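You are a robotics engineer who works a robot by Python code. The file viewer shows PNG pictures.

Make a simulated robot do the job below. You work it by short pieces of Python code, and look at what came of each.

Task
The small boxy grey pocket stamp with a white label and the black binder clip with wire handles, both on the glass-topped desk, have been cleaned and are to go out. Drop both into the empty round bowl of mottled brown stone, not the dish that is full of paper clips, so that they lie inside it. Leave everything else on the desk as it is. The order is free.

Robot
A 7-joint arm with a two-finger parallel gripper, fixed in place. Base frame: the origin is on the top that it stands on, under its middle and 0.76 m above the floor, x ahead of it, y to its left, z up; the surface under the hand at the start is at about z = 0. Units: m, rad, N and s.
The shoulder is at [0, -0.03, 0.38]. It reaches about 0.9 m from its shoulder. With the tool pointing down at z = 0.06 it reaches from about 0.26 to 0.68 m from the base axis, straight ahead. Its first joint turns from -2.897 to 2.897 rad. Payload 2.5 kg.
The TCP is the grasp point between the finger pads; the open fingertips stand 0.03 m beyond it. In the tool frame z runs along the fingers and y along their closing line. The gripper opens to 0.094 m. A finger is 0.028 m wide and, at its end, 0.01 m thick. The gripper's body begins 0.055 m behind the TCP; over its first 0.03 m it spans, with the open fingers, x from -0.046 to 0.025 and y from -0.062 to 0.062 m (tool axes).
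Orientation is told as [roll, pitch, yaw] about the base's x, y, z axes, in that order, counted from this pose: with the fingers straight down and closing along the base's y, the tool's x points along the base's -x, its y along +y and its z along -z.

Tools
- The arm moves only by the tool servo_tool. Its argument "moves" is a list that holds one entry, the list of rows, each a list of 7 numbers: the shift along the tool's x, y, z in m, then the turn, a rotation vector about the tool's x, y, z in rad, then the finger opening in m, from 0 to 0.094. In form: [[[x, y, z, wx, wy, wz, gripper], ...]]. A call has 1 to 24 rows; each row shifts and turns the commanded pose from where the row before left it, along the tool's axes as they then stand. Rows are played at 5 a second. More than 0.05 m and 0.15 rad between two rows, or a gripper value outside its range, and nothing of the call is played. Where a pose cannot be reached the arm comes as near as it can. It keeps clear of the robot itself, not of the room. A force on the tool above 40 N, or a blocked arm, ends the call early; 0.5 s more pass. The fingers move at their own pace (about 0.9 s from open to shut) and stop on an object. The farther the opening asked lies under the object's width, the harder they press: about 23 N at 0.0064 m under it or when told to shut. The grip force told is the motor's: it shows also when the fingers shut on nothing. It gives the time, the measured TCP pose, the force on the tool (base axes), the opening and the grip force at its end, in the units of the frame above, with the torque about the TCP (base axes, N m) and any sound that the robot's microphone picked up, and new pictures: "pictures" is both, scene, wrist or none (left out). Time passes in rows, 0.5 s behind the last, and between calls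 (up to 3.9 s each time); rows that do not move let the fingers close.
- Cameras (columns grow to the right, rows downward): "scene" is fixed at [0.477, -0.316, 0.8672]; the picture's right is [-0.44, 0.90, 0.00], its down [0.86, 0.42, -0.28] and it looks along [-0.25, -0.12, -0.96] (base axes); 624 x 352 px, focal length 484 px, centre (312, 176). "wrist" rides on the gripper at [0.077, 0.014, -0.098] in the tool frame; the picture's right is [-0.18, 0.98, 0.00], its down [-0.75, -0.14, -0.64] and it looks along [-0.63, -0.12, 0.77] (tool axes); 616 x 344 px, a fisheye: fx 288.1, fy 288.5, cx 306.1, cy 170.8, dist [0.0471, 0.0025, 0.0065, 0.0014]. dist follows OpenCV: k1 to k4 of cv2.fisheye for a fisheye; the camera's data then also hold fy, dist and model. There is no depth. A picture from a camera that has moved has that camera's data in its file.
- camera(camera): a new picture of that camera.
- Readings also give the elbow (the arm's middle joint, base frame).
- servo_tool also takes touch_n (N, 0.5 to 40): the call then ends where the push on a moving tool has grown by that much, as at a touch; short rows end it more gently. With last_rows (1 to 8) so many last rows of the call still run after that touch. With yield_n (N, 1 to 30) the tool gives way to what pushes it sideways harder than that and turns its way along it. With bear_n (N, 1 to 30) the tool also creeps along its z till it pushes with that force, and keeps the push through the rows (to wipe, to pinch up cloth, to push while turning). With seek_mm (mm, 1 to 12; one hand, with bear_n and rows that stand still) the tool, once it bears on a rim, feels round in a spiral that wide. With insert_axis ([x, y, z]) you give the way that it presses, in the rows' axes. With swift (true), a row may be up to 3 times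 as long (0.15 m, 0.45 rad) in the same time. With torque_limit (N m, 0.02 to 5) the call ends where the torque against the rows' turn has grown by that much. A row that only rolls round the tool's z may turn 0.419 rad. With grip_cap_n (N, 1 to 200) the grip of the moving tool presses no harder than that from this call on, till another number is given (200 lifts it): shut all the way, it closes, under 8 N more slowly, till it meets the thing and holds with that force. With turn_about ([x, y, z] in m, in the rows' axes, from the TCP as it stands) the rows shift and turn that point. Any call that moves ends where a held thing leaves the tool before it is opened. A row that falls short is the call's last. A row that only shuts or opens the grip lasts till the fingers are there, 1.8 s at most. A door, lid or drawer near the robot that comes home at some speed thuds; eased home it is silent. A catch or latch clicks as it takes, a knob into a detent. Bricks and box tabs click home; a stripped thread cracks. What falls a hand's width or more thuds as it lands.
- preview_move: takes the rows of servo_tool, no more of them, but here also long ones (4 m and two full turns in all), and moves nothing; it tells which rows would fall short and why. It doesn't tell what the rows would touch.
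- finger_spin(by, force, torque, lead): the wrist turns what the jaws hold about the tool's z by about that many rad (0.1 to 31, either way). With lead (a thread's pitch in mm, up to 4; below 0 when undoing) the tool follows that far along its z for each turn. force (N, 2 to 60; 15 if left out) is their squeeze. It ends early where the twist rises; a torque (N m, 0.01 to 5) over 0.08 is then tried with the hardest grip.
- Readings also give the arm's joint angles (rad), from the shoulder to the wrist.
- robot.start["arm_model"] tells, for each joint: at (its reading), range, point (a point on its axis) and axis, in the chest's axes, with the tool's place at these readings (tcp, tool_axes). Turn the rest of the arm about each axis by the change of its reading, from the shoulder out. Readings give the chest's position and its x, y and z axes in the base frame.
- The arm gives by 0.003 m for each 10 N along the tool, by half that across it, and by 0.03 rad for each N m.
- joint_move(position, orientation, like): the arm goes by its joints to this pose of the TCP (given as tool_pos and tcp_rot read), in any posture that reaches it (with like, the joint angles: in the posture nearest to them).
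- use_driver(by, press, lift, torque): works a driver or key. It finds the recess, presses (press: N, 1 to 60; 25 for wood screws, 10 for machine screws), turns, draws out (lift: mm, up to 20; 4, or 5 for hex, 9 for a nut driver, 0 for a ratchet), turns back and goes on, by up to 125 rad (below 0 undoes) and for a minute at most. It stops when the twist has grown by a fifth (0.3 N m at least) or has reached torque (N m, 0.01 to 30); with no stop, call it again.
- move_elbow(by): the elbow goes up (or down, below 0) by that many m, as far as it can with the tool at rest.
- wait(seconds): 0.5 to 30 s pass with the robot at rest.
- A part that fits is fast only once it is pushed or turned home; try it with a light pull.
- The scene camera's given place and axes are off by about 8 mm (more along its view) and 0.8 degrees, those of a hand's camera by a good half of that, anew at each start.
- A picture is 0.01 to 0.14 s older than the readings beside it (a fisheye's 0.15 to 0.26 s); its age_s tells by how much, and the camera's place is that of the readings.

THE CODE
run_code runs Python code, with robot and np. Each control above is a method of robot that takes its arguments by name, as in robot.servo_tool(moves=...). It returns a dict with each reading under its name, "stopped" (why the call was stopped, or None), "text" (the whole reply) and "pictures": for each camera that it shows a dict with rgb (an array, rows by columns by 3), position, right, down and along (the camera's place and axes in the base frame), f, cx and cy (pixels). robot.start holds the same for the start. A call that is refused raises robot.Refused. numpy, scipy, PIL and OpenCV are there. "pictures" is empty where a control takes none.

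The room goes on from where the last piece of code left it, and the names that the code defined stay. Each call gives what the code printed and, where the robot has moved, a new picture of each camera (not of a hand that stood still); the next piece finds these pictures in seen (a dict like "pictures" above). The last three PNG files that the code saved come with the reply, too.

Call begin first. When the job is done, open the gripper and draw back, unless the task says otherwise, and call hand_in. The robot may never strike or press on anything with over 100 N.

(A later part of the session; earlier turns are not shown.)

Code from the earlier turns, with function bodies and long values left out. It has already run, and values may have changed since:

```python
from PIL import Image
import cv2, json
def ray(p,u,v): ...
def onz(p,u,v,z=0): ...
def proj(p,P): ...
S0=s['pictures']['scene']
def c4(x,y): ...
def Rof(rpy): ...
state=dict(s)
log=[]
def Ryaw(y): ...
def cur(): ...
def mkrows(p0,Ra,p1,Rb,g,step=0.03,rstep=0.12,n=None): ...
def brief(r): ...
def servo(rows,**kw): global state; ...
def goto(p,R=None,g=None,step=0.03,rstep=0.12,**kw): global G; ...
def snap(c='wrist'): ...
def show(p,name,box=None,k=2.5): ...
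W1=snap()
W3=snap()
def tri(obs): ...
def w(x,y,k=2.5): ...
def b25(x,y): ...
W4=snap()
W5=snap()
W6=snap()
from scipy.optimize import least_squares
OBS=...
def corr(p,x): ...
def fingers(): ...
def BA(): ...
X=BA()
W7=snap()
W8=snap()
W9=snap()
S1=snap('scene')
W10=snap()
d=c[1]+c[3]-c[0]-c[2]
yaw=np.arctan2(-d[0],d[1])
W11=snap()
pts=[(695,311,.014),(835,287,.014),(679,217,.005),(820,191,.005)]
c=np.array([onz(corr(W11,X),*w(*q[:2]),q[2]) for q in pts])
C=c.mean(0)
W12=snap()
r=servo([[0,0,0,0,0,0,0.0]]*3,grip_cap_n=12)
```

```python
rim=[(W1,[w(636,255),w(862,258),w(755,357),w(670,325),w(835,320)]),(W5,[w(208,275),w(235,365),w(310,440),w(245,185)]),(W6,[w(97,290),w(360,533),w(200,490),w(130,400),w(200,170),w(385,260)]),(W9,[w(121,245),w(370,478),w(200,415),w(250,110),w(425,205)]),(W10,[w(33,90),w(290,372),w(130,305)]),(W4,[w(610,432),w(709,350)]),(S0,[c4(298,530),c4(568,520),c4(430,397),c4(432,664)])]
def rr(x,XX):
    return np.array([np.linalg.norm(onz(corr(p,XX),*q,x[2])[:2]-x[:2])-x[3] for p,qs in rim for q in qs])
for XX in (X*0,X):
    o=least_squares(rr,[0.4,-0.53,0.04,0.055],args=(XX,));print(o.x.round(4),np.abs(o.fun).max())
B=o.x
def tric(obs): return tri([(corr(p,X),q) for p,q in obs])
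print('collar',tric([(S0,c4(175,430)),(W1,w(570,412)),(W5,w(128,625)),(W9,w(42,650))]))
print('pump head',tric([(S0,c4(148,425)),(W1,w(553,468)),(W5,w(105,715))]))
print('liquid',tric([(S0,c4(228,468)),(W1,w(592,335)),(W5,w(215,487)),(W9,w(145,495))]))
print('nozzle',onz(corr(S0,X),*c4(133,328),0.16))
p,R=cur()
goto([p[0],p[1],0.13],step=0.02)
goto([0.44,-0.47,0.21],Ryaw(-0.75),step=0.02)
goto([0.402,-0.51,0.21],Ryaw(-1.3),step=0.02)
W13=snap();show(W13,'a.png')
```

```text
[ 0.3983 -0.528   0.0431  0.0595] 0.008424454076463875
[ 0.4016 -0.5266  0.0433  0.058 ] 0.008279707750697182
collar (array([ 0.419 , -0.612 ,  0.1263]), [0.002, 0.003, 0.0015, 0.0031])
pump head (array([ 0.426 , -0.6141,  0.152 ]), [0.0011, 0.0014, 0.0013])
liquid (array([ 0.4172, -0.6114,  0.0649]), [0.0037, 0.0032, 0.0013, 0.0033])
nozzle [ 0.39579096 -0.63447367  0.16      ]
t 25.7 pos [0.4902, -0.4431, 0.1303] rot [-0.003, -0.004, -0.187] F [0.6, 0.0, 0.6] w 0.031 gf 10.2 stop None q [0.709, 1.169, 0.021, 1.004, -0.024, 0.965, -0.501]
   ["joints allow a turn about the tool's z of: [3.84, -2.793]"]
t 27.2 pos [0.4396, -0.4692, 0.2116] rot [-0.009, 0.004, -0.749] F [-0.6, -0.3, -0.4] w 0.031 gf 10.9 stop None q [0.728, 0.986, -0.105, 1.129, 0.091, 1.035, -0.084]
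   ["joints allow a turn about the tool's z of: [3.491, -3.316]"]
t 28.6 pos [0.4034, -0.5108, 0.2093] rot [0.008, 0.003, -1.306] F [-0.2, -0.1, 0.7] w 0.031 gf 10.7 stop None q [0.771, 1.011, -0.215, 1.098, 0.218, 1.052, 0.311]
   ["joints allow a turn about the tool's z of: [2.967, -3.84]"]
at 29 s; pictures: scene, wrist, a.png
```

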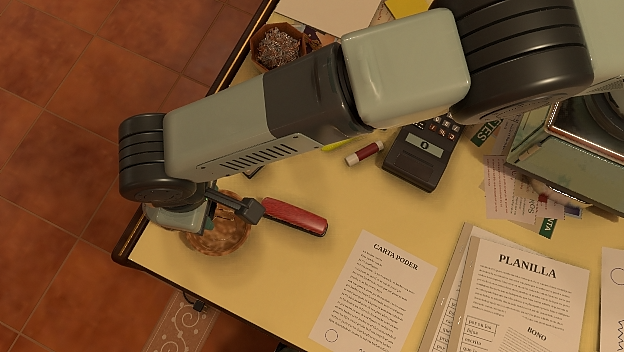

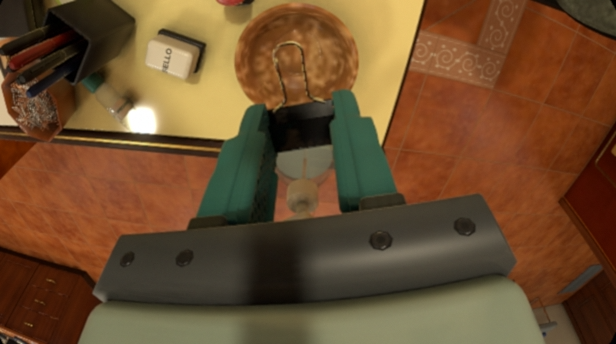

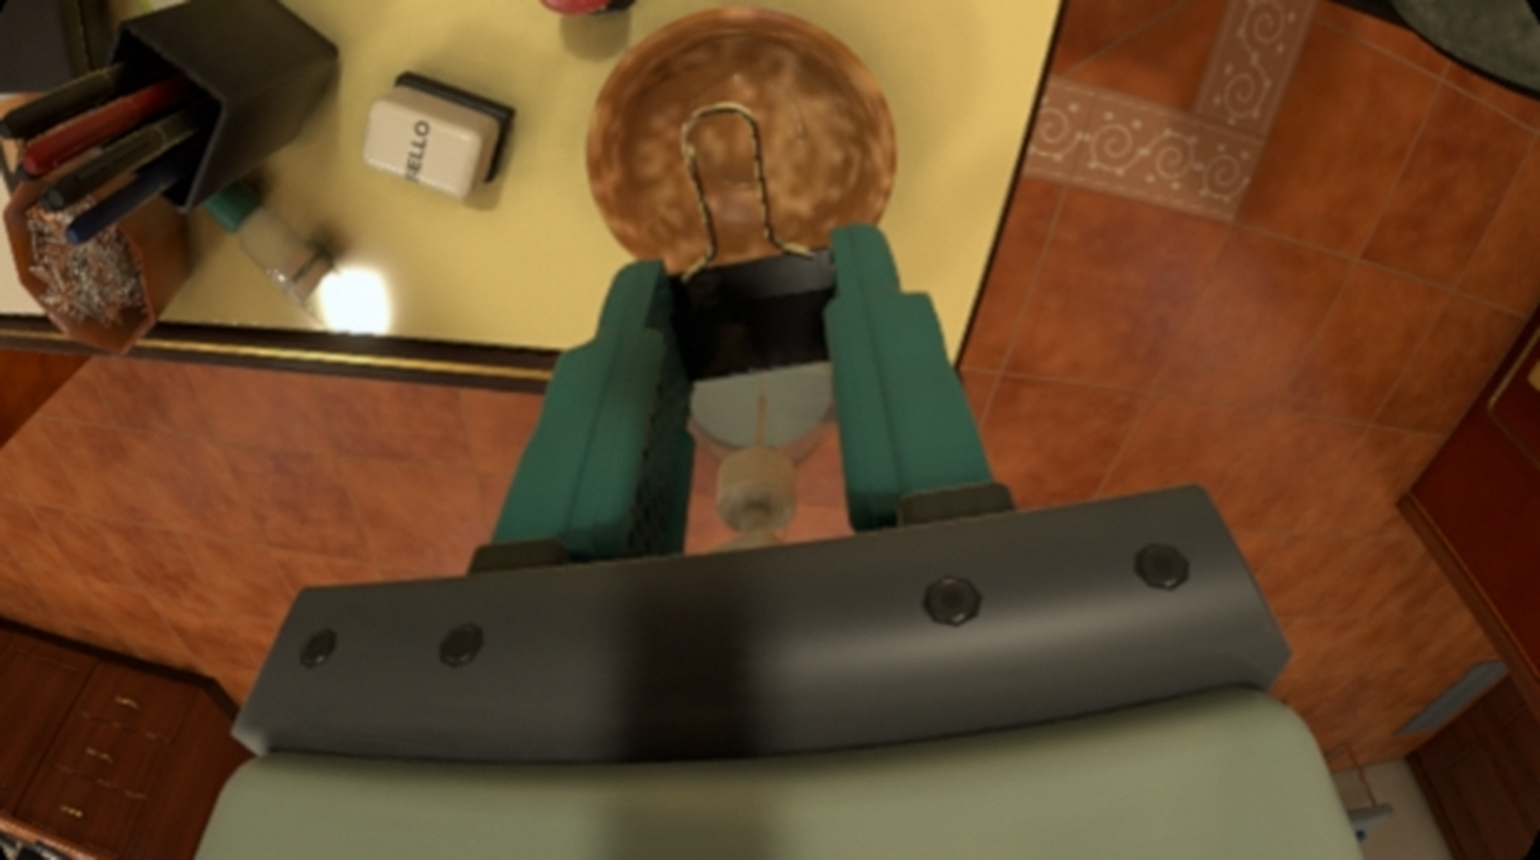

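```python
S2=snap('scene')
def overlay(p,st,name,box,k,XX=X):
    im=np.array(Image.fromarray(p['rgb']).crop(box).resize(((box[2]-box[0])*k,(box[3]-box[1])*k),Image.LANCZOS))
    P=np.array(st['tool_pos']);R=Rof(st['tcp_rot'])
    for z,col in[(-.055,(0,255,0)),(-.085,(0,255,255)),(-.12,(255,0,255))]:
        q=[(proj(corr(p,XX),P+R@np.array([x,y,z]))+.5-box[:2])*k for x,y in[(-.046,-.062),(-.046,.062),(.025,.062),(.025,-.062)]]
        cv2.polylines(im,[np.array(q).astype(np.int32)],True,col,1)
    Image.fromarray(im).save(name)
overlay(S2,state,'a.png',(100,100,300,270),6)
overlay(S1,log[9][2],'b.png',(170,200,370,340),6)
rim.append((W13,[w(586,160),w(897,150),w(735,7),w(630,55),w(850,50),w(615,243)]))
o=least_squares(rr,[0.4,-0.53,0.04,0.055],args=(X,),loss='soft_l1',f_scale=.002);print(o.x.round(4),o.fun.round(3));B=o.x
print('collar',tric([(S0,c4(175,430)),(W1,w(570,412)),(W5,w(128,625)),(W9,w(42,650)),(W13,w(756,495))]))
```

```text
[ 0.4004 -0.5265  0.0432  0.0579] [ 0.    -0.001 -0.    -0.001 -0.002 -0.002 -0.001 -0.001 -0.002 -0.002
 -0.006  0.002 -0.003  0.002  0.001  0.003  0.004  0.009 -0.002 -0.001
 -0.001  0.004  0.004 -0.     0.003 -0.     0.001 -0.003  0.004  0.006
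 -0.005  0.     0.003 -0.004  0.007]
collar (array([ 0.4162, -0.6111,  0.1276]), [0.0048, 0.002, 0.0028, 0.0038, 0.009])
at 29 s; pictures: a.png, b.png
```

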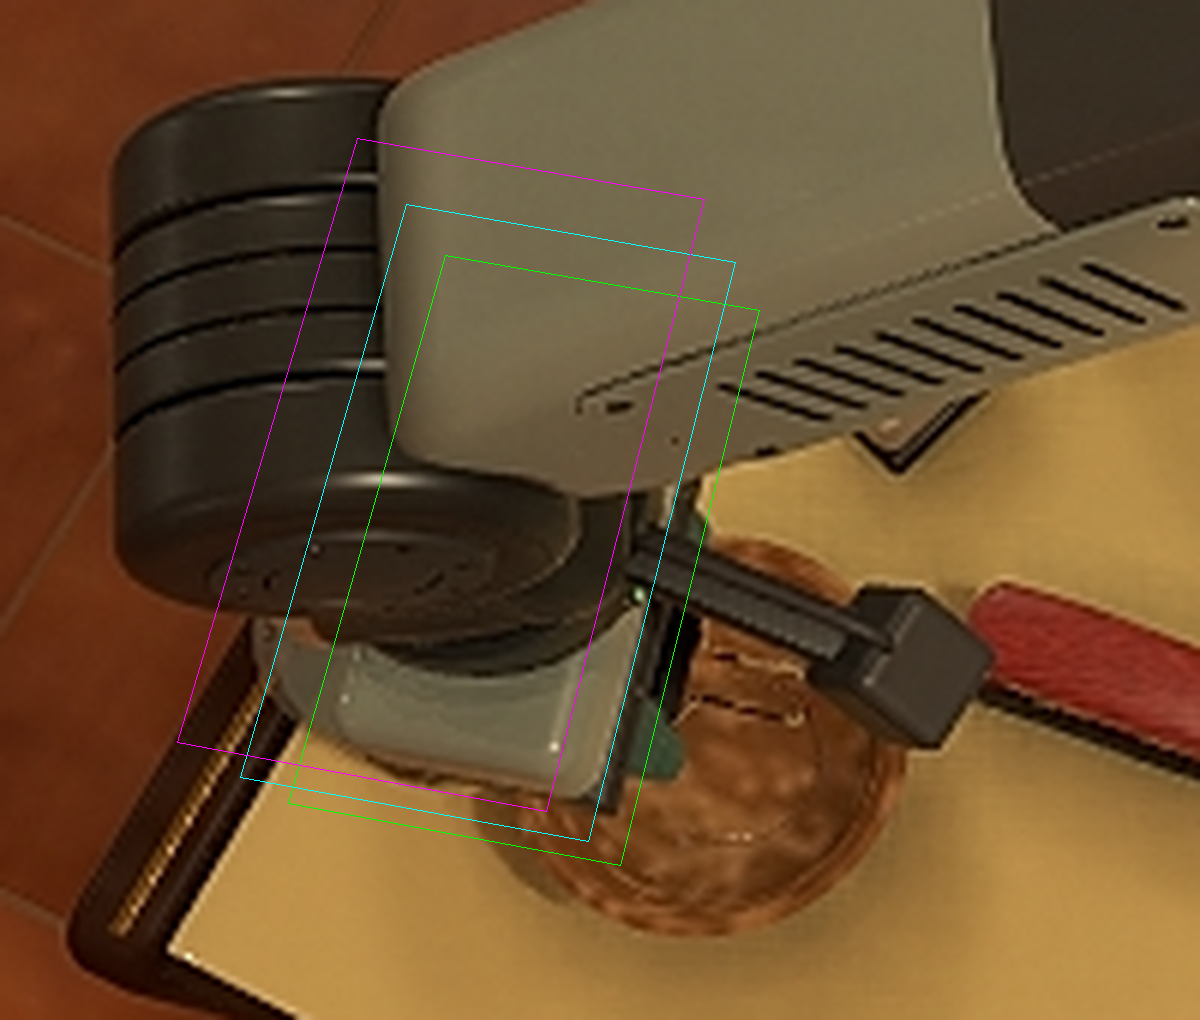

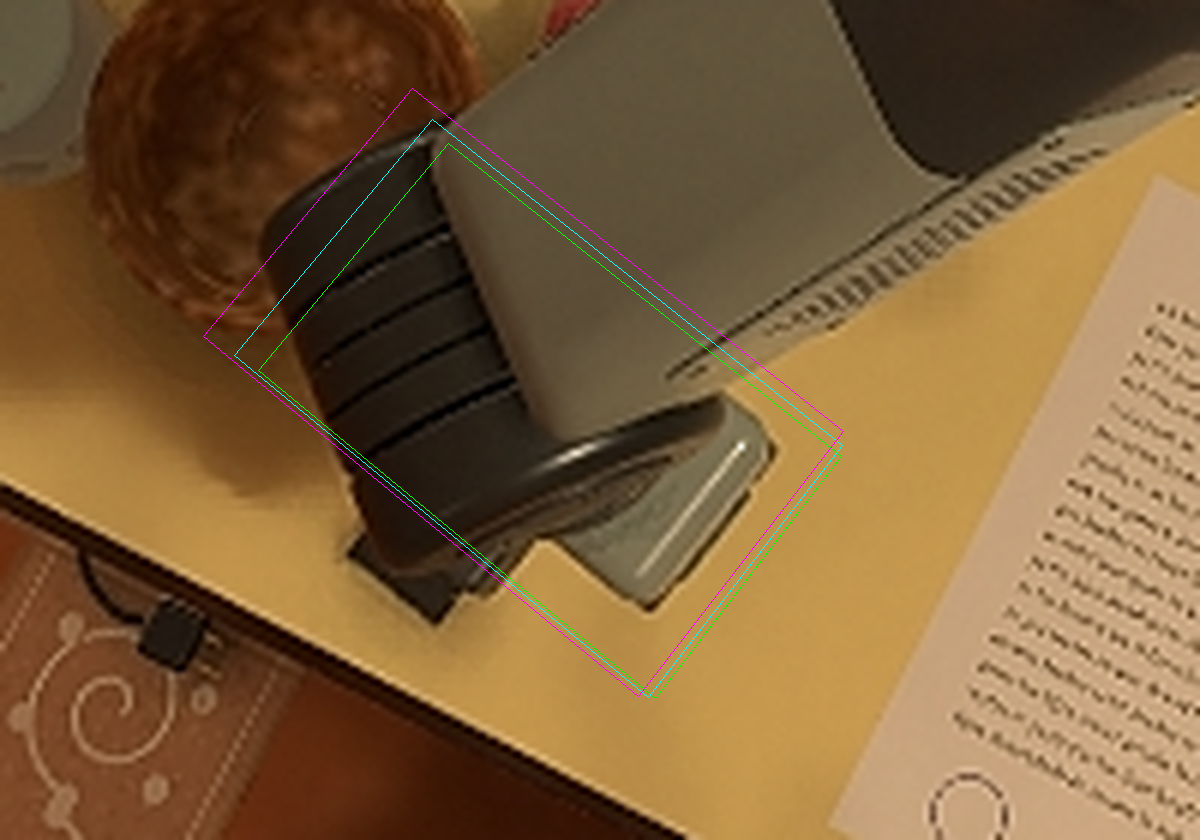

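```python
goto([0.408,-0.519,0.10],Ryaw(-1.3),step=0.015)
W14=snap();show(W14,'a.png')
S3=snap('scene');overlay(S3,state,'b.png',(100,120,300,280),6)
```

```text
t 30.7 pos [0.4072, -0.5172, 0.0984] rot [-0.002, -0.003, -1.296] F [0.3, -0.8, -0.8] w 0.031 gf 10.6 stop None q [0.784, 1.222, -0.197, 1.018, 0.23, 0.918, 0.302]
   ["joints allow a turn about the tool's z of: [2.967, -3.84]"]
at 31 s; pictures: scene, wrist, a.png, b.png
```

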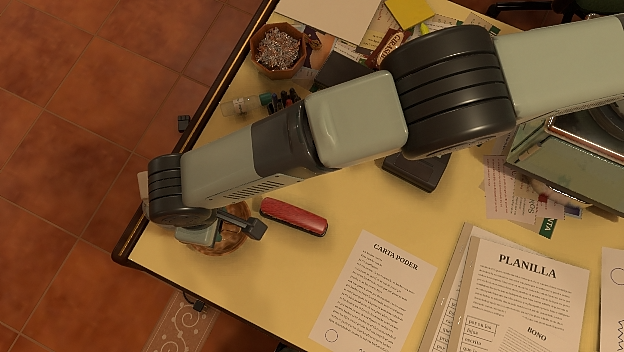

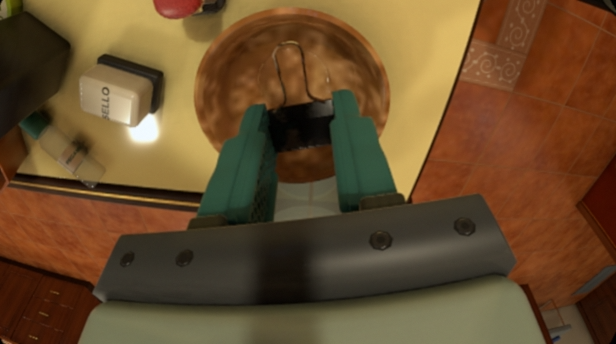

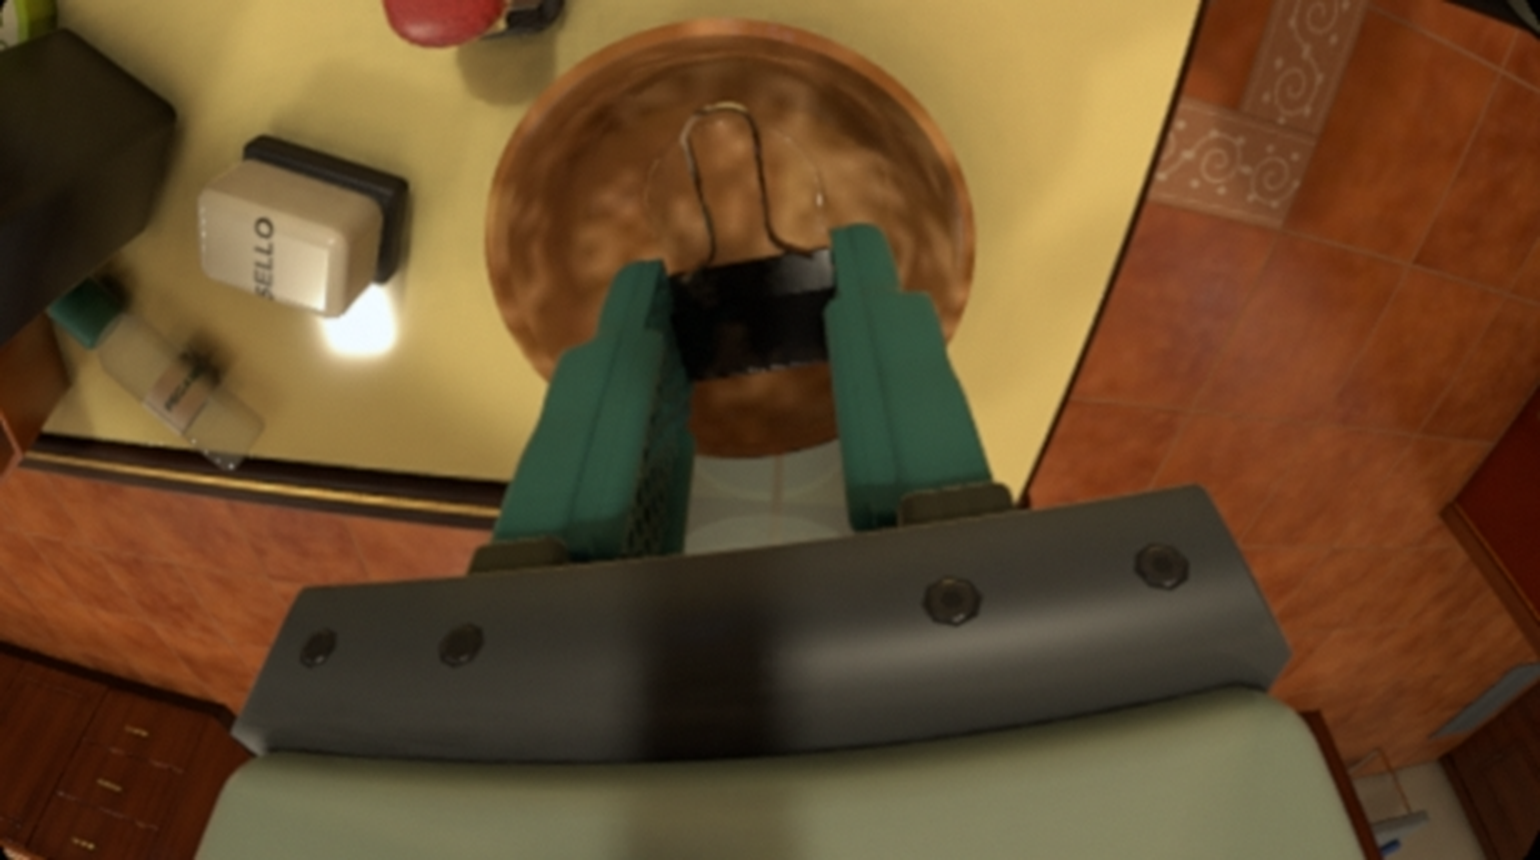

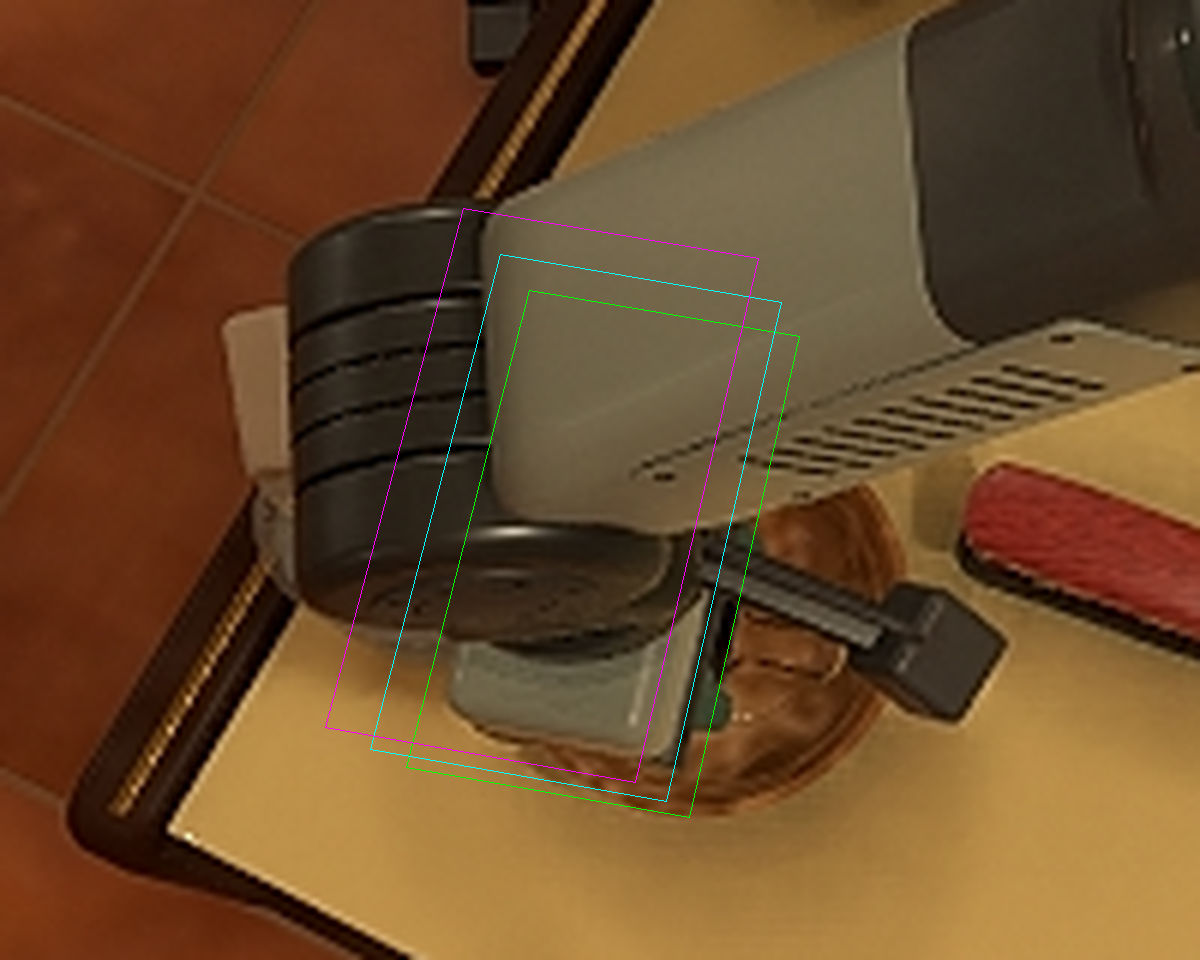

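```python
rim_all=rim+[(W14,[w(485,230),w(975,240),w(735,18),w(560,78),w(900,88),w(545,380),w(955,345),w(760,458),w(700,455)])]
for sub in (rim_all[-2:],rim_all):
  rim=sub
  for XX in (X*0,X):
    o=least_squares(rr,[0.4,-0.53,0.04,0.055],args=(XX,),loss='soft_l1',f_scale=.002);print(o.x.round(4),np.abs(o.fun).max().round(4))
rim=rim_all[-1:]
for z in (.04,.045,.05):
  for XX in (X*0,X):
    o=least_squares(lambda x:rr([x[0],x[1],z,x[2]],XX),[0.4,-0.53,0.055]);print(z,o.x.round(4),np.abs(o.fun).max().round(4))
print([onz(corr(W14,X),*w(*q),0.008).round(4) for q in[(645,195),(822,195),(735,112)]])
```

```text
[ 0.3966 -0.5294  0.0294  0.0642] 0.004
[ 0.3975 -0.5359  0.0237  0.0648] 0.0047
[ 0.3974 -0.5241  0.0455  0.0592] 0.011
[ 0.3999 -0.5261  0.0434  0.0577] 0.0091
0.04 [ 0.3977 -0.523   0.0606] 0.0014
0.04 [ 0.3992 -0.5272  0.0589] 0.0015
0.045 [ 0.3978 -0.5203  0.0586] 0.0014
0.045 [ 0.3993 -0.5247  0.057 ] 0.0014
0.05 [ 0.3978 -0.5177  0.0567] 0.0013
0.05 [ 0.3994 -0.5221  0.055 ] 0.0014
[array([ 0.3744, -0.5213,  0.008 ]), array([ 0.4221, -0.5176,  0.008 ]), array([ 0.3973, -0.4967,  0.008 ])]
at 31 s; pictures: none, as the robot has not moved
```

```python
goto([0.411,-0.5265,0.088],Ryaw(-1.3),step=0.008)
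r=goto([0.411,-0.5265,0.052],Ryaw(-1.3),step=0.003,touch_n=2.5)
W15=snap();show(W15,'a.png')
S4=snap('scene');show(S4,'b.png',(100,120,300,280),6)
```

```text
t 31.4 pos [0.4109, -0.5268, 0.0897] rot [-0.002, -0.005, -1.296] F [0.6, -0.1, 0.4] w 0.031 gf 11.2 stop None q [0.794, 1.272, -0.199, 0.935, 0.23, 0.948, 0.307]
   ["joints allow a turn about the tool's z of: [2.967, -3.665]"]
t 34.4 pos [0.411, -0.5266, 0.0519] rot [-0.001, 0.001, -1.299] F [0.1, -0.8, -0.1] w 0.031 gf 11.1 stop None q [0.803, 1.358, -0.194, 0.871, 0.236, 0.932, 0.314]
   ["joints allow a turn about the tool's z of: [2.967, -3.665]"]
at 34 s; pictures: scene, wrist, a.png, b.png
```

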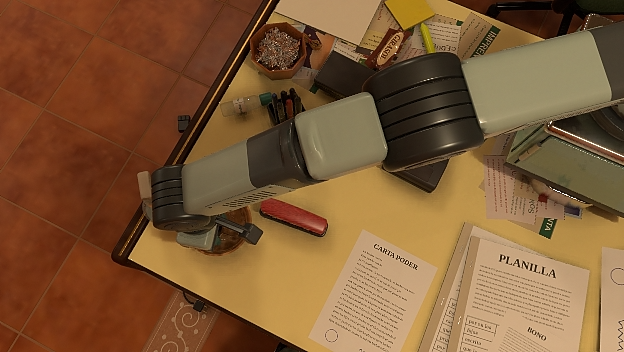

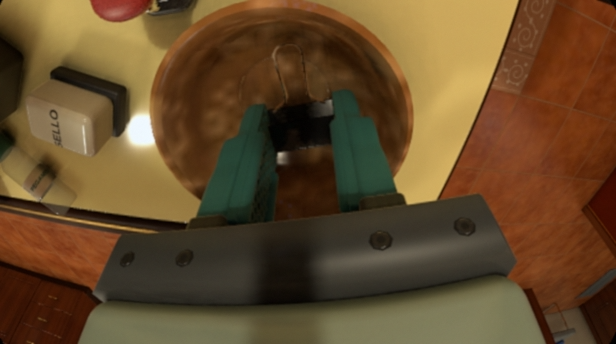

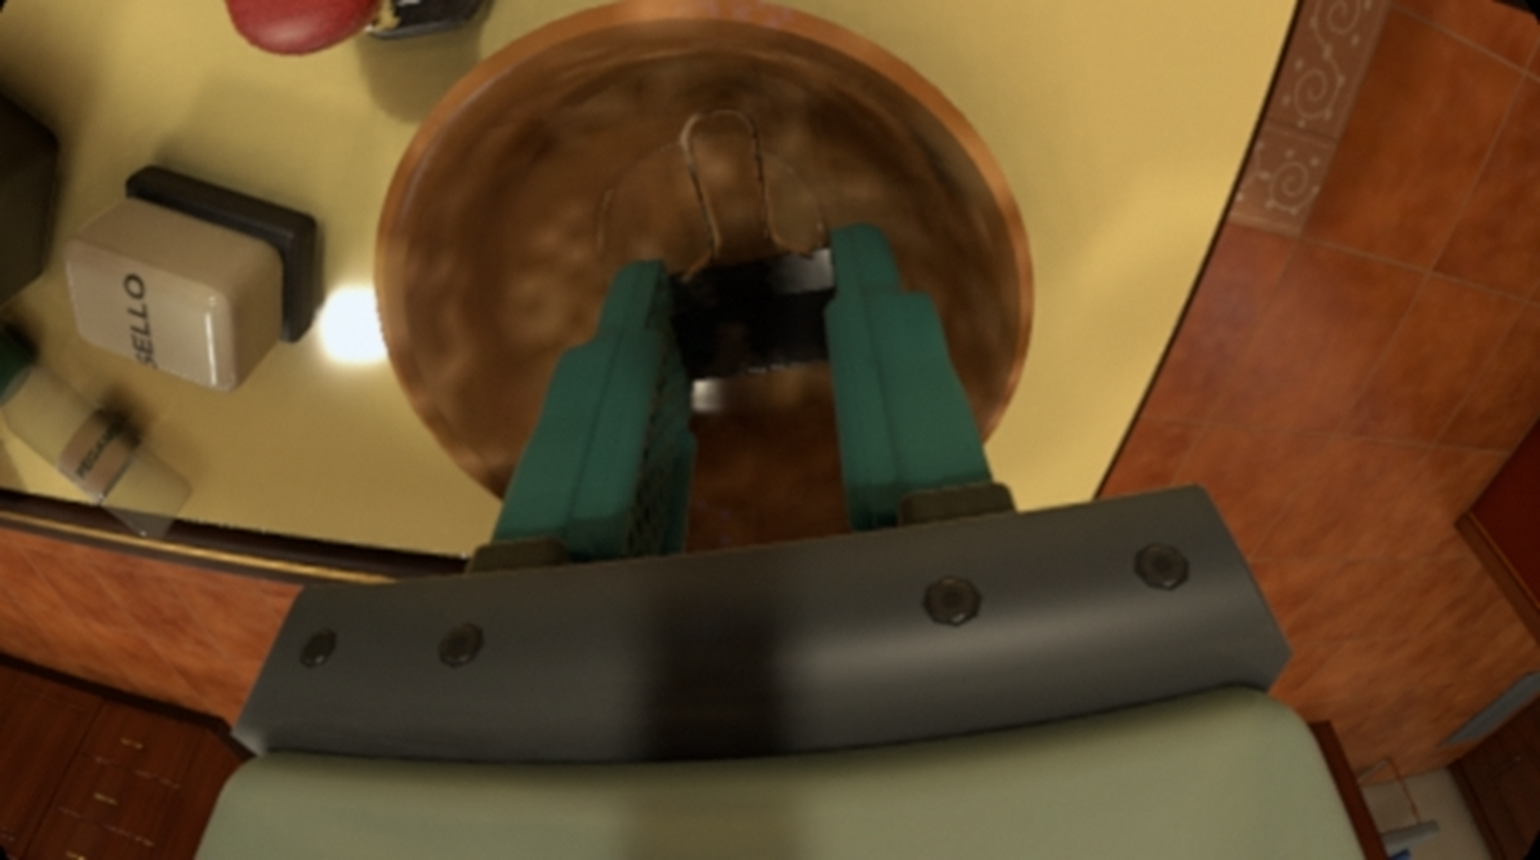

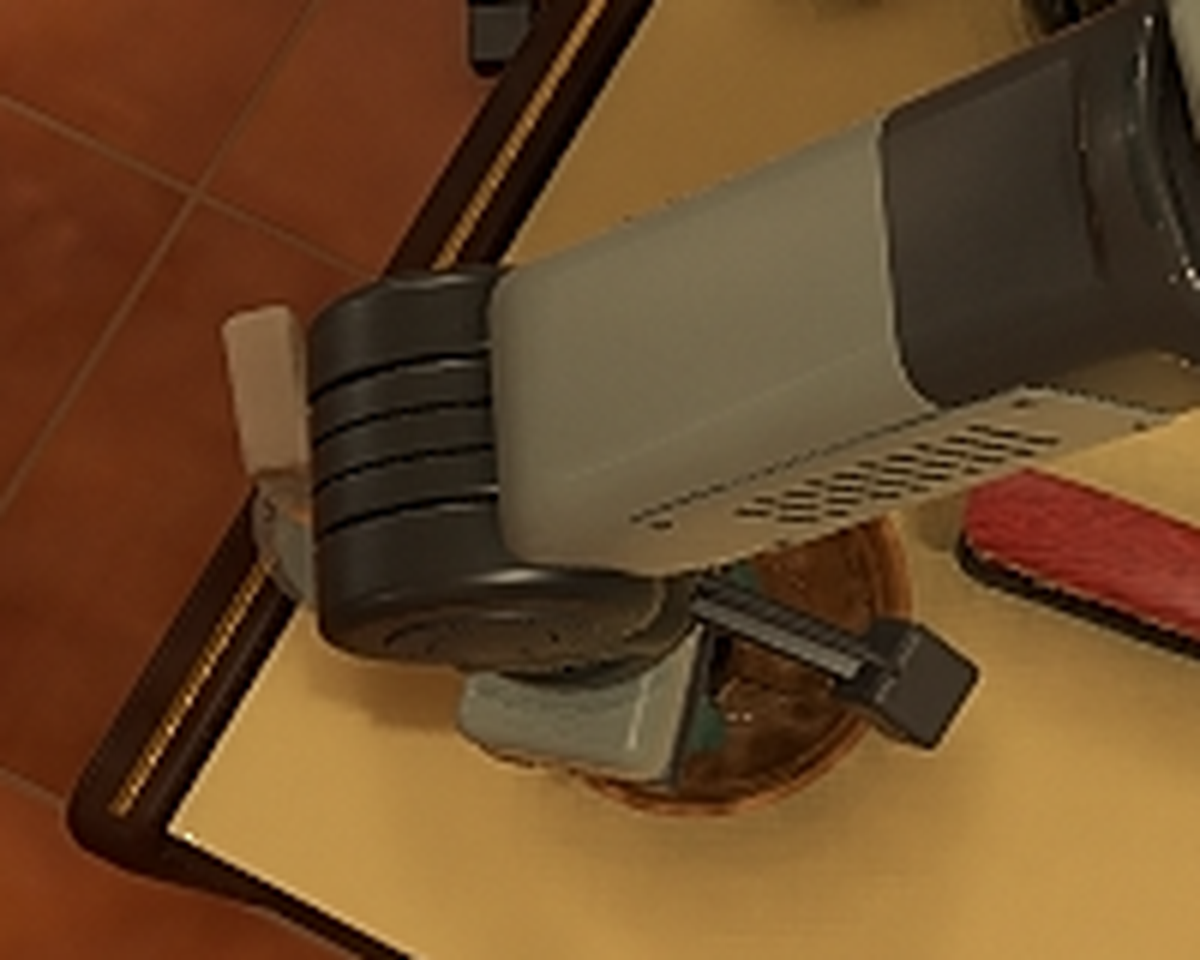

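```python
G=0.039
servo([[0,0,0,0,0,0,G]]*3)
show(snap(),'a.png')
p,R=cur()
goto([p[0]-0.002,p[1],0.09],step=0.008)
goto([0.402,-0.515,0.20],step=0.02)
W16=snap();show(W16,'b.png')
```

```text
t 35.5 pos [0.411, -0.5266, 0.0518] rot [-0.003, -0.001, -1.31] F [-0.3, -0.4, 0.5] w 0.0392 gf 0.1 stop None q [0.801, 1.36, -0.195, 0.869, 0.237, 0.932, 0.321]
   ['mean force: [-0.08, 0.06, 0.18]', "joints allow a turn about the tool's z of: [2.967, -3.665]"]
t 36.9 pos [0.4076, -0.5274, 0.0907] rot [-0.003, -0.001, -1.308] F [1.1, 0.2, 0.3] w 0.0392 gf 0.1 stop None q [0.798, 1.271, -0.199, 0.937, 0.232, 0.953, 0.314]
   ["joints allow a turn about the tool's z of: [2.967, -3.665]"]
t 38.5 pos [0.4046, -0.515, 0.1995] rot [-0.003, -0.001, -1.308] F [-0.2, 1.0, -0.8] w 0.0392 gf 0.1 stop None q [0.775, 1.042, -0.218, 1.068, 0.215, 1.052, 0.316]
   ["joints allow a turn about the tool's z of: [2.967, -3.84]"]
at 38 s; pictures: scene, wrist, a.png, b.png
```

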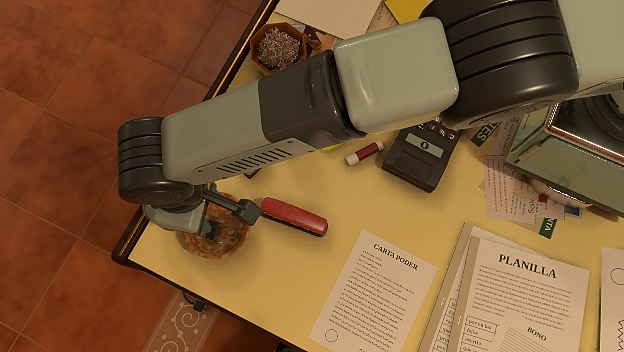

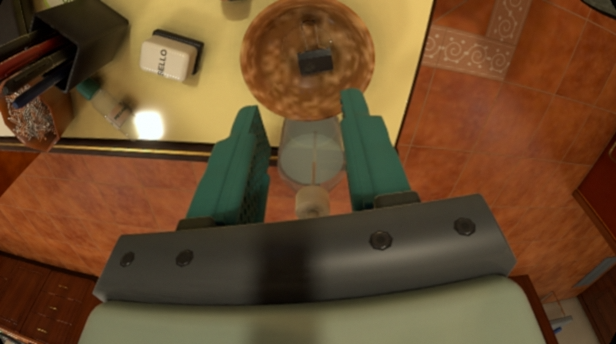

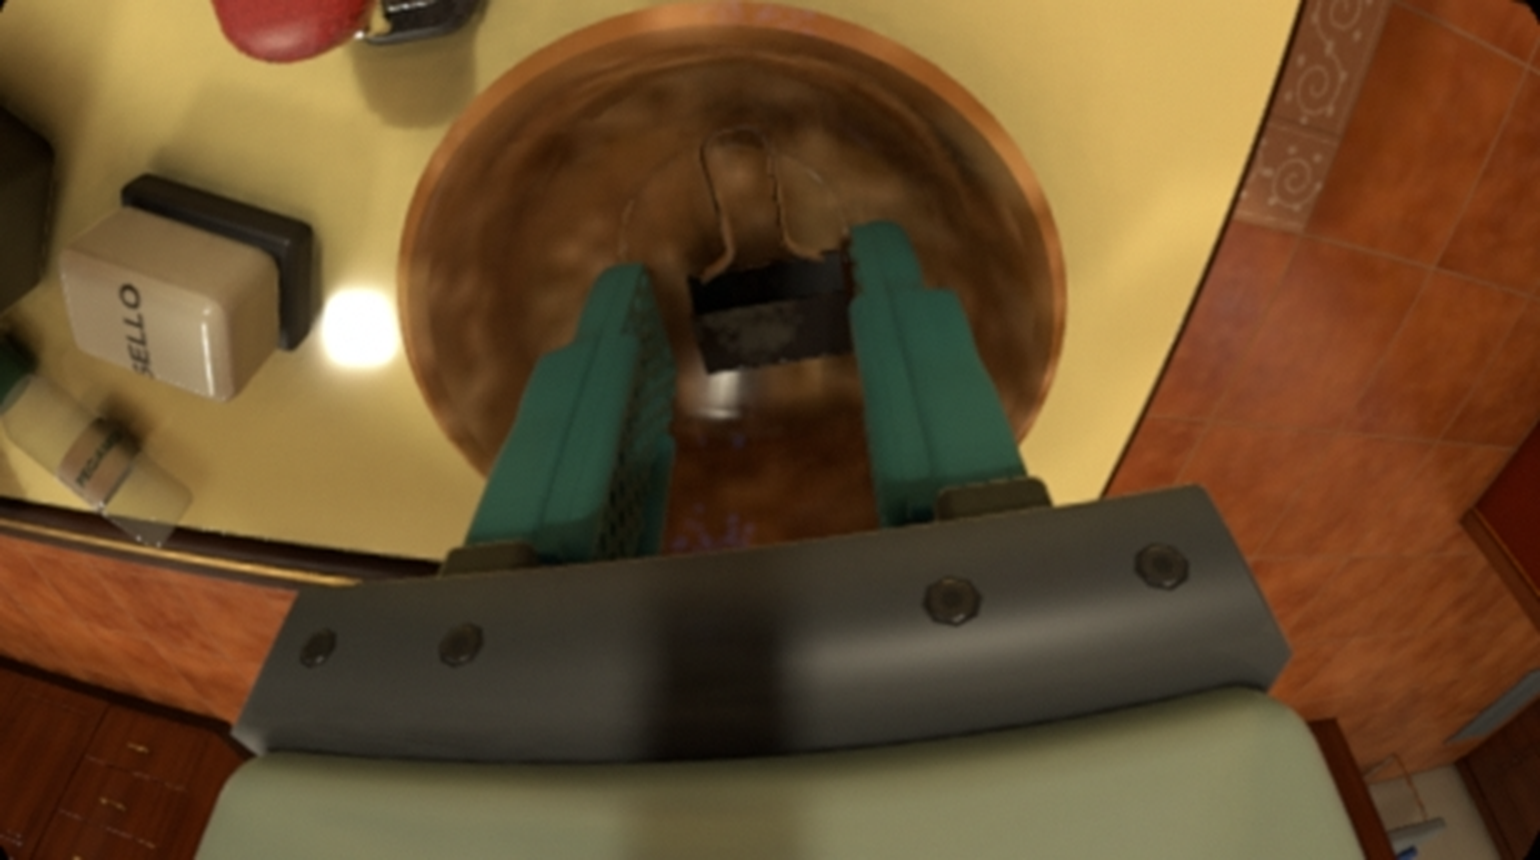

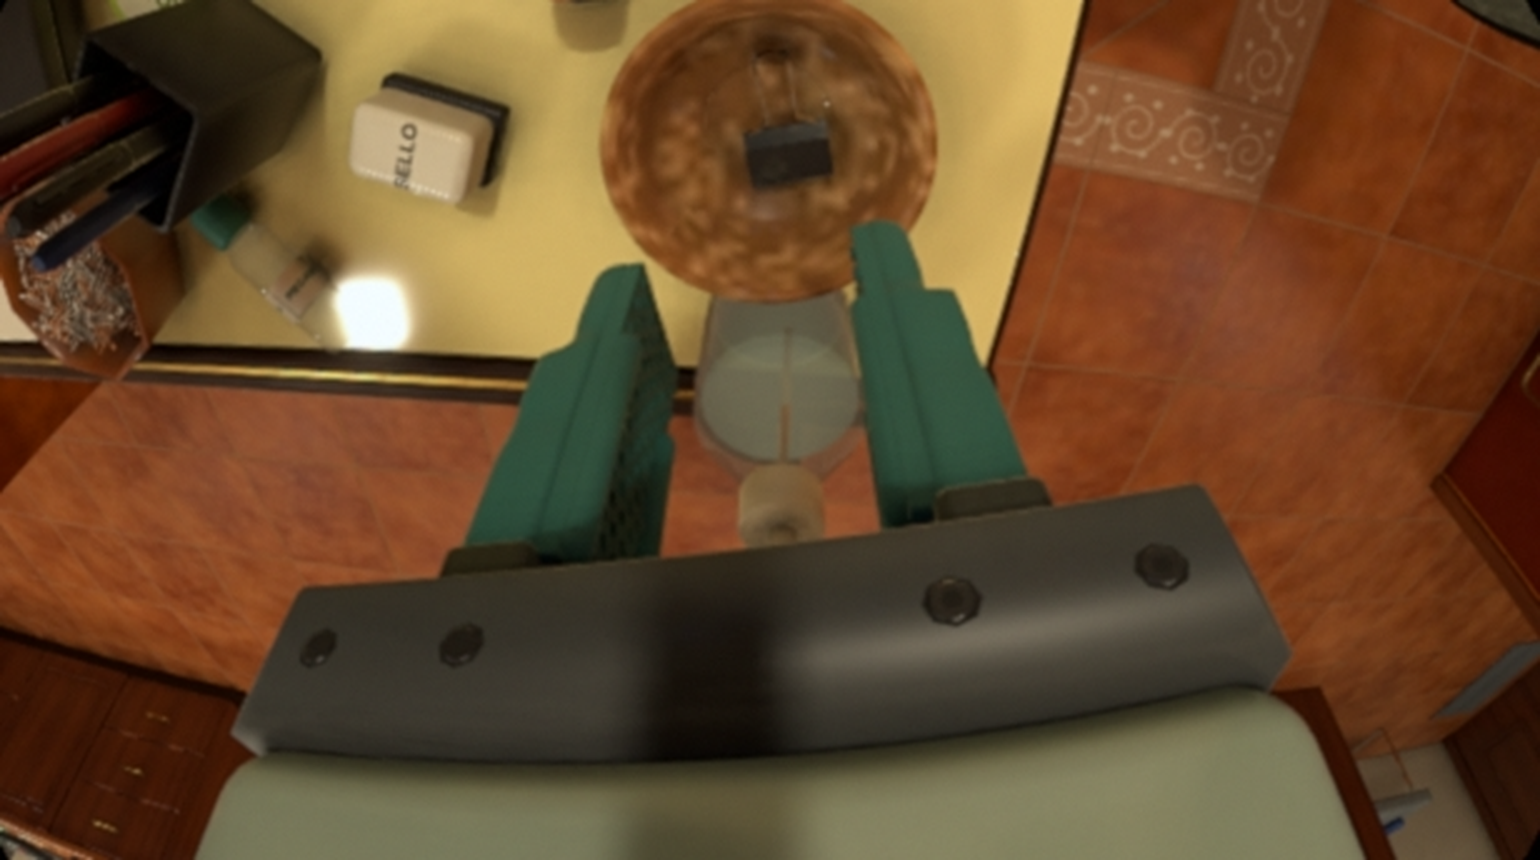

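```python
OBS['sello']+=[(W13,w(420,150)),(W14,w(264,258)),(W15,w(139,320)),(W16,w(405,156))]
OBS['blue']+=[(W13,w(77,234)),(W16,w(42,262))]
OBS['red']+=[(W13,w(30,163))]
OBS['black']+=[(W13,w(53,200)),(W16,w(15,229))]
OBS['cupTop']=[(S0,(225+505/9-.5,75+495/9-.5)),(W13,w(224,101)),(W16,w(194,117))]
OBS['cupBot']=[(S0,(225+527/9-.5,75+645/9-.5)),(W13,w(337,50)),(W16,w(321,58)),(W14,w(176,117)),(W15,w(57,140))]
OBS['sA']=[(S0,c4(642,275)),(W3,w(740,274)),(W4,w(486,31)),(W13,w(403,75)),(W14,w(258,138)),(W15,w(148,168)),(W16,w(391,75))]
OBS['sB']=[(S0,c4(560,355)),(W3,w(773,352)),(W4,w(511,135)),(W13,w(514,112)),(W14,w(408,180)),(W15,w(316,217)),(W16,w(509,108))]
OBS['sC']=[(S0,c4(505,305)),(W13,w(494,182)),(W14,w(390,284)),(W15,w(298,342)),(W16,w(488,186))]
OBS['circle']+=[(W7,w(1303,232)),(W8,w(1354,280)),(W9,w(1226,174)),(W12,w(1477,56))]
OBS['pBL']+=[(W7,w(1196,332)),(W8,w(1235,385)),(W9,w(1135,261)),(W10,w(1207,121)),(W11,w(1305,123)),(W12,w(1364,165))]
OBS['desk']+=[(W10,w(318,511)),(W11,w(278,527)),(W12,w(263,568))]
X=BA()
```

```text
rms 2.5328335835216835 [ 0.0021  0.0048  0.0042  0.0107 -0.0024  0.0144  0.0107 -0.001  -0.0005
 -0.0018  0.0011  0.0105 -0.0008  0.0136  0.03  ]
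circle [ 0.4847 -0.2668 -0.0007]
pBR [ 0.5111 -0.1539 -0.0008]
pBL [ 0.5046 -0.3015 -0.0009]
pTL [ 0.294  -0.2921 -0.001 ]
pTR [ 0.3011 -0.1431 -0.0007]
desk [ 0.5221 -0.6498 -0.0065]
sello [ 0.2661 -0.5293  0.0313]
cFL [ 0.4477 -0.4207  0.0055]
cFR [ 0.4487 -0.3879  0.0177]
cNL [ 0.4202 -0.4106  0.0202]
cNR [ 0.4223 -0.3821  0.0288]
cH [ 0.3998 -0.3921  0.0022]
hl [ 0.1881 -0.4213  0.0016]
blue [ 0.1782 -0.5164  0.1358]
red [ 0.1812 -0.486   0.1439]
black [ 0.1926 -0.4961  0.1498]
moja [ 0.1391 -0.4443  0.0078]
cupTop [ 0.2136 -0.4902  0.0866]
cupBot [ 0.2091 -0.4951 -0.0103]
sA [ 0.2464 -0.5047 -0.0061]
sB [ 0.2986 -0.5217 -0.0058]
sC [ 0.2855 -0.5561 -0.0012]
at 38 s; pictures: none, as the robot has not moved
```

```python
goto([0.392,-0.520,0.115],Ryaw(-1.3),g=0.039,step=0.02)
W17=snap();show(W17,'a.png')
```

```text
t 39.8 pos [0.3911, -0.5192, 0.1137] rot [0.007, 0.002, -1.299] F [0.4, 1.2, -0.1] w 0.0392 gf 0.0 stop None q [0.806, 1.168, -0.192, 1.087, 0.234, 0.908, 0.271]
   ["joints allow a turn about the tool's z of: [3.142, -3.84]"]
at 40 s; pictures: scene, wrist, a.png
```

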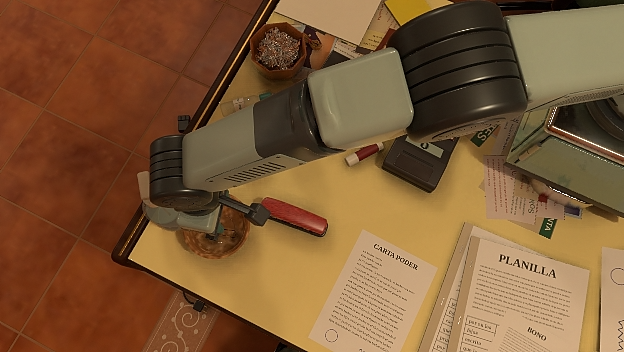

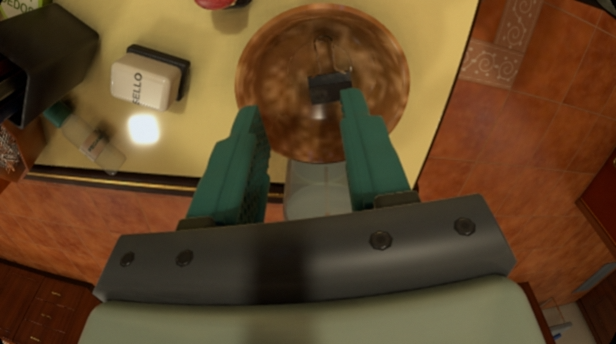

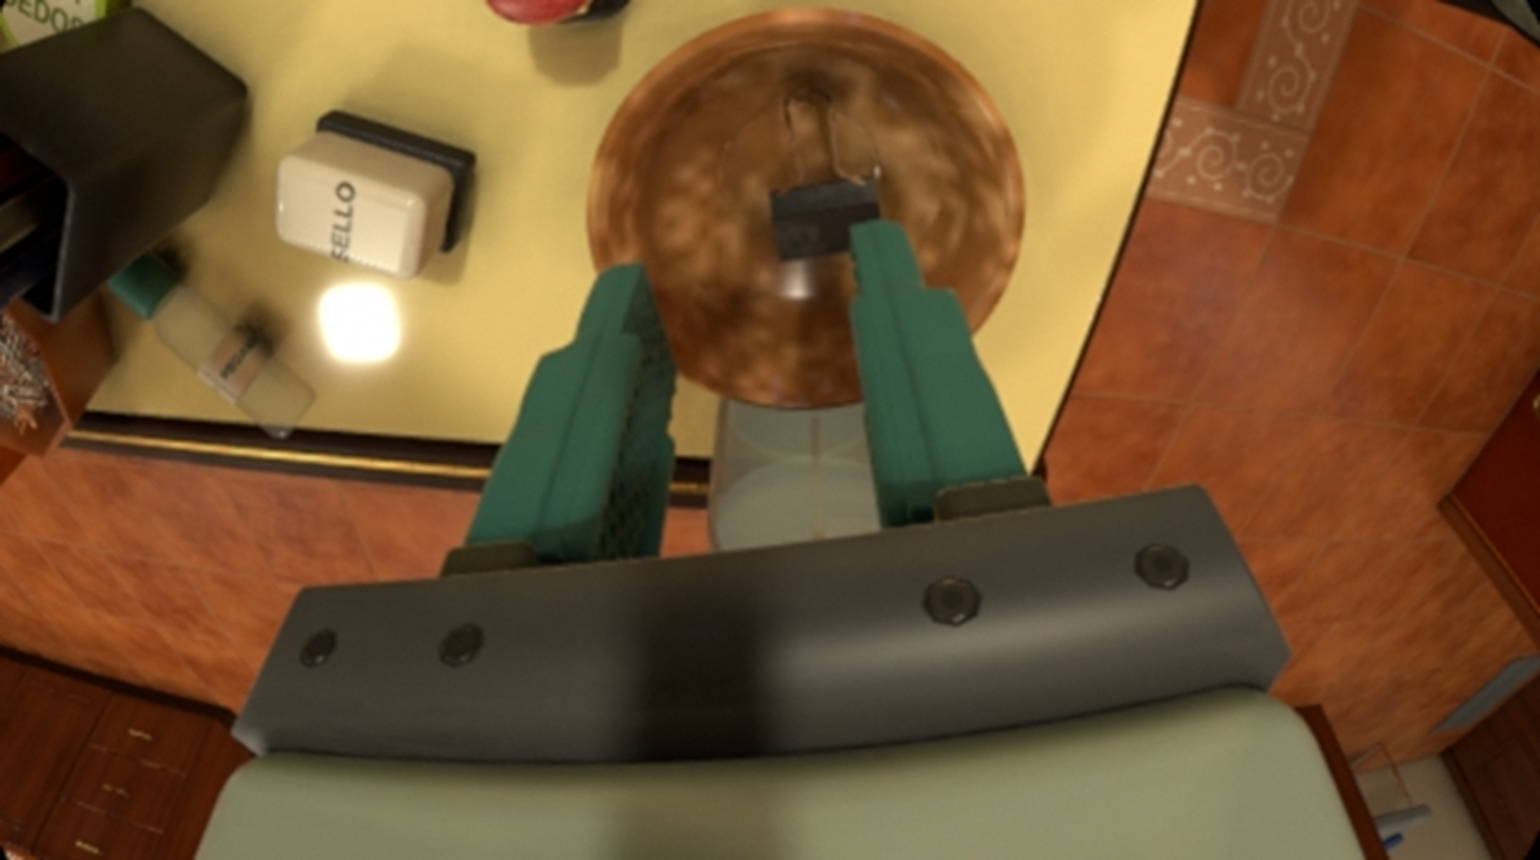

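```python
rim=[(W17,[w(587,205),w(1025,205),w(805,8),w(660,65),w(950,65),w(810,408),w(700,383),w(985,322)]),(W16,[w(600,150),w(938,145),w(775,302),w(660,272),w(650,35),w(890,35)])]
for z in (.04,.045,.05,.055):
    o=least_squares(lambda x:rr([x[0],x[1],z,x[2]],X),[0.4,-0.53,0.055]);print(z,o.x.round(4),np.abs(o.fun).max().round(4))
rim=rim_all
o=least_squares(rr,[0.4,-0.53,0.04,0.055],args=(X,),loss='soft_l1',f_scale=.002);print('old',o.x.round(4),np.abs(o.fun).max().round(4))
print('clip',[onz(corr(W17,X),*w(*q[:2]),q[2]).round(4) for q in[(769,196,.012),(876,179,.012),(779,261,.02),(808,95,.015)]])
print('floor',[onz(corr(W17,X),*w(*q),.007).round(4) for q in[(720,175),(878,175)]])
top=[[(W17,w(280,160)),(W14,w(201,195)),(W15,w(68,245))],[(W17,w(413,205)),(W14,w(335,245)),(W15,w(219,303))]]
for t in top: print(tric(t))
for z in (.03,.035,.04): print(z,[onz(corr(p,X),*q,z).round(4) for p,q in OBS['sello'][1:]+[(W17,w(343,222))]])
```

```text
0.04 [ 0.4053 -0.5245  0.059 ] 0.0061
0.045 [ 0.4049 -0.5226  0.0575] 0.0064
0.05 [ 0.4046 -0.5206  0.0561] 0.0068
0.055 [ 0.4042 -0.5187  0.0547] 0.0071
old [ 0.3997 -0.5238  0.0445  0.0579] 0.0074
clip [array([ 0.395 , -0.5225,  0.012 ]), array([ 0.4254, -0.5147,  0.012 ]), array([ 0.3991, -0.5395,  0.02  ]), array([ 0.4031, -0.4912,  0.015 ])]
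floor [array([ 0.3804, -0.5187,  0.007 ]), array([ 0.4268, -0.5151,  0.007 ])]
(array([ 0.2588, -0.505 ,  0.0379]), [0.0024, 0.0016, 0.0018])
(array([ 0.299 , -0.5199,  0.0389]), [0.0027, 0.0019, 0.0018])
0.03 [array([ 0.2694, -0.5296,  0.03  ]), array([ 0.2652, -0.5304,  0.03  ]), array([ 0.2655, -0.529 ,  0.03  ]), array([ 0.2715, -0.5294,  0.03  ]), array([ 0.2653, -0.5253,  0.03  ]), array([ 0.2658, -0.5295,  0.03  ]), array([ 0.2639, -0.5308,  0.03  ]), array([ 0.2617, -0.5313,  0.03  ]), array([ 0.2709, -0.5252,  0.03  ])]
0.035 [array([ 0.2689, -0.5289,  0.035 ]), array([ 0.2627, -0.53  ,  0.035 ]), array([ 0.2631, -0.5266,  0.035 ]), array([ 0.2714, -0.5268,  0.035 ]), array([ 0.2677, -0.5237,  0.035 ]), array([ 0.2699, -0.527 ,  0.035 ]), array([ 0.2699, -0.5277,  0.035 ]), array([ 0.2643, -0.5297,  0.035 ]), array([ 0.2741, -0.5231,  0.035 ])]
0.04 [array([ 0.2685, -0.5283,  0.04  ]), array([ 0.2602, -0.5296,  0.04  ]), array([ 0.2608, -0.5242,  0.04  ]), array([ 0.2713, -0.5242,  0.04  ]), array([ 0.2701, -0.5222,  0.04  ]), array([ 0.274 , -0.5244,  0.04  ]), array([ 0.2759, -0.5245,  0.04  ]), array([ 0.2669, -0.5281,  0.04  ]), array([ 0.2773, -0.521 ,  0.04  ])]
at 40 s; pictures: none, as the robot has not moved
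```

```python
G=0.0
servo([[0,0,0,0,0,0,0.0]],grip_cap_n=12)
goto([0.3825,-0.530,0.085],Ryaw(-1.3),step=0.01)
goto([0.3825,-0.530,0.047],Ryaw(-1.3),step=0.003,touch_n=2)
W18=snap();show(W18,'a.png')
```

```text
t 41.7 pos [0.3907, -0.5195, 0.1142] rot [0.007, 0.002, -1.299] F [0.4, -0.2, 0.2] w 0.0 gf 11.3 stop None q [0.806, 1.166, -0.192, 1.087, 0.234, 0.908, 0.271]
   ['mean force: [0.22, -0.09, 0.1]', "joints allow a turn about the tool's z of: [3.142, -3.84]"]
t 42.9 pos [0.3832, -0.5314, 0.0848] rot [-0.001, 0.002, -1.299] F [-0.2, -0.3, 0.4] w 0.0 gf 10.7 stop None q [0.829, 1.237, -0.192, 1.031, 0.232, 0.894, 0.26]
   ["joints allow a turn about the tool's z of: [3.142, -3.84]"]
t 45.9 pos [0.382, -0.5291, 0.0481] rot [-0.001, 0.002, -1.299] F [-0.1, -0.3, 1.5] w 0.0 gf 11.2 stop None q [0.833, 1.312, -0.187, 0.991, 0.237, 0.857, 0.262]
   ["joints allow a turn about the tool's z of: [2.967, -3.84]"]
at 46 s; pictures: scene, wrist, a.png
```

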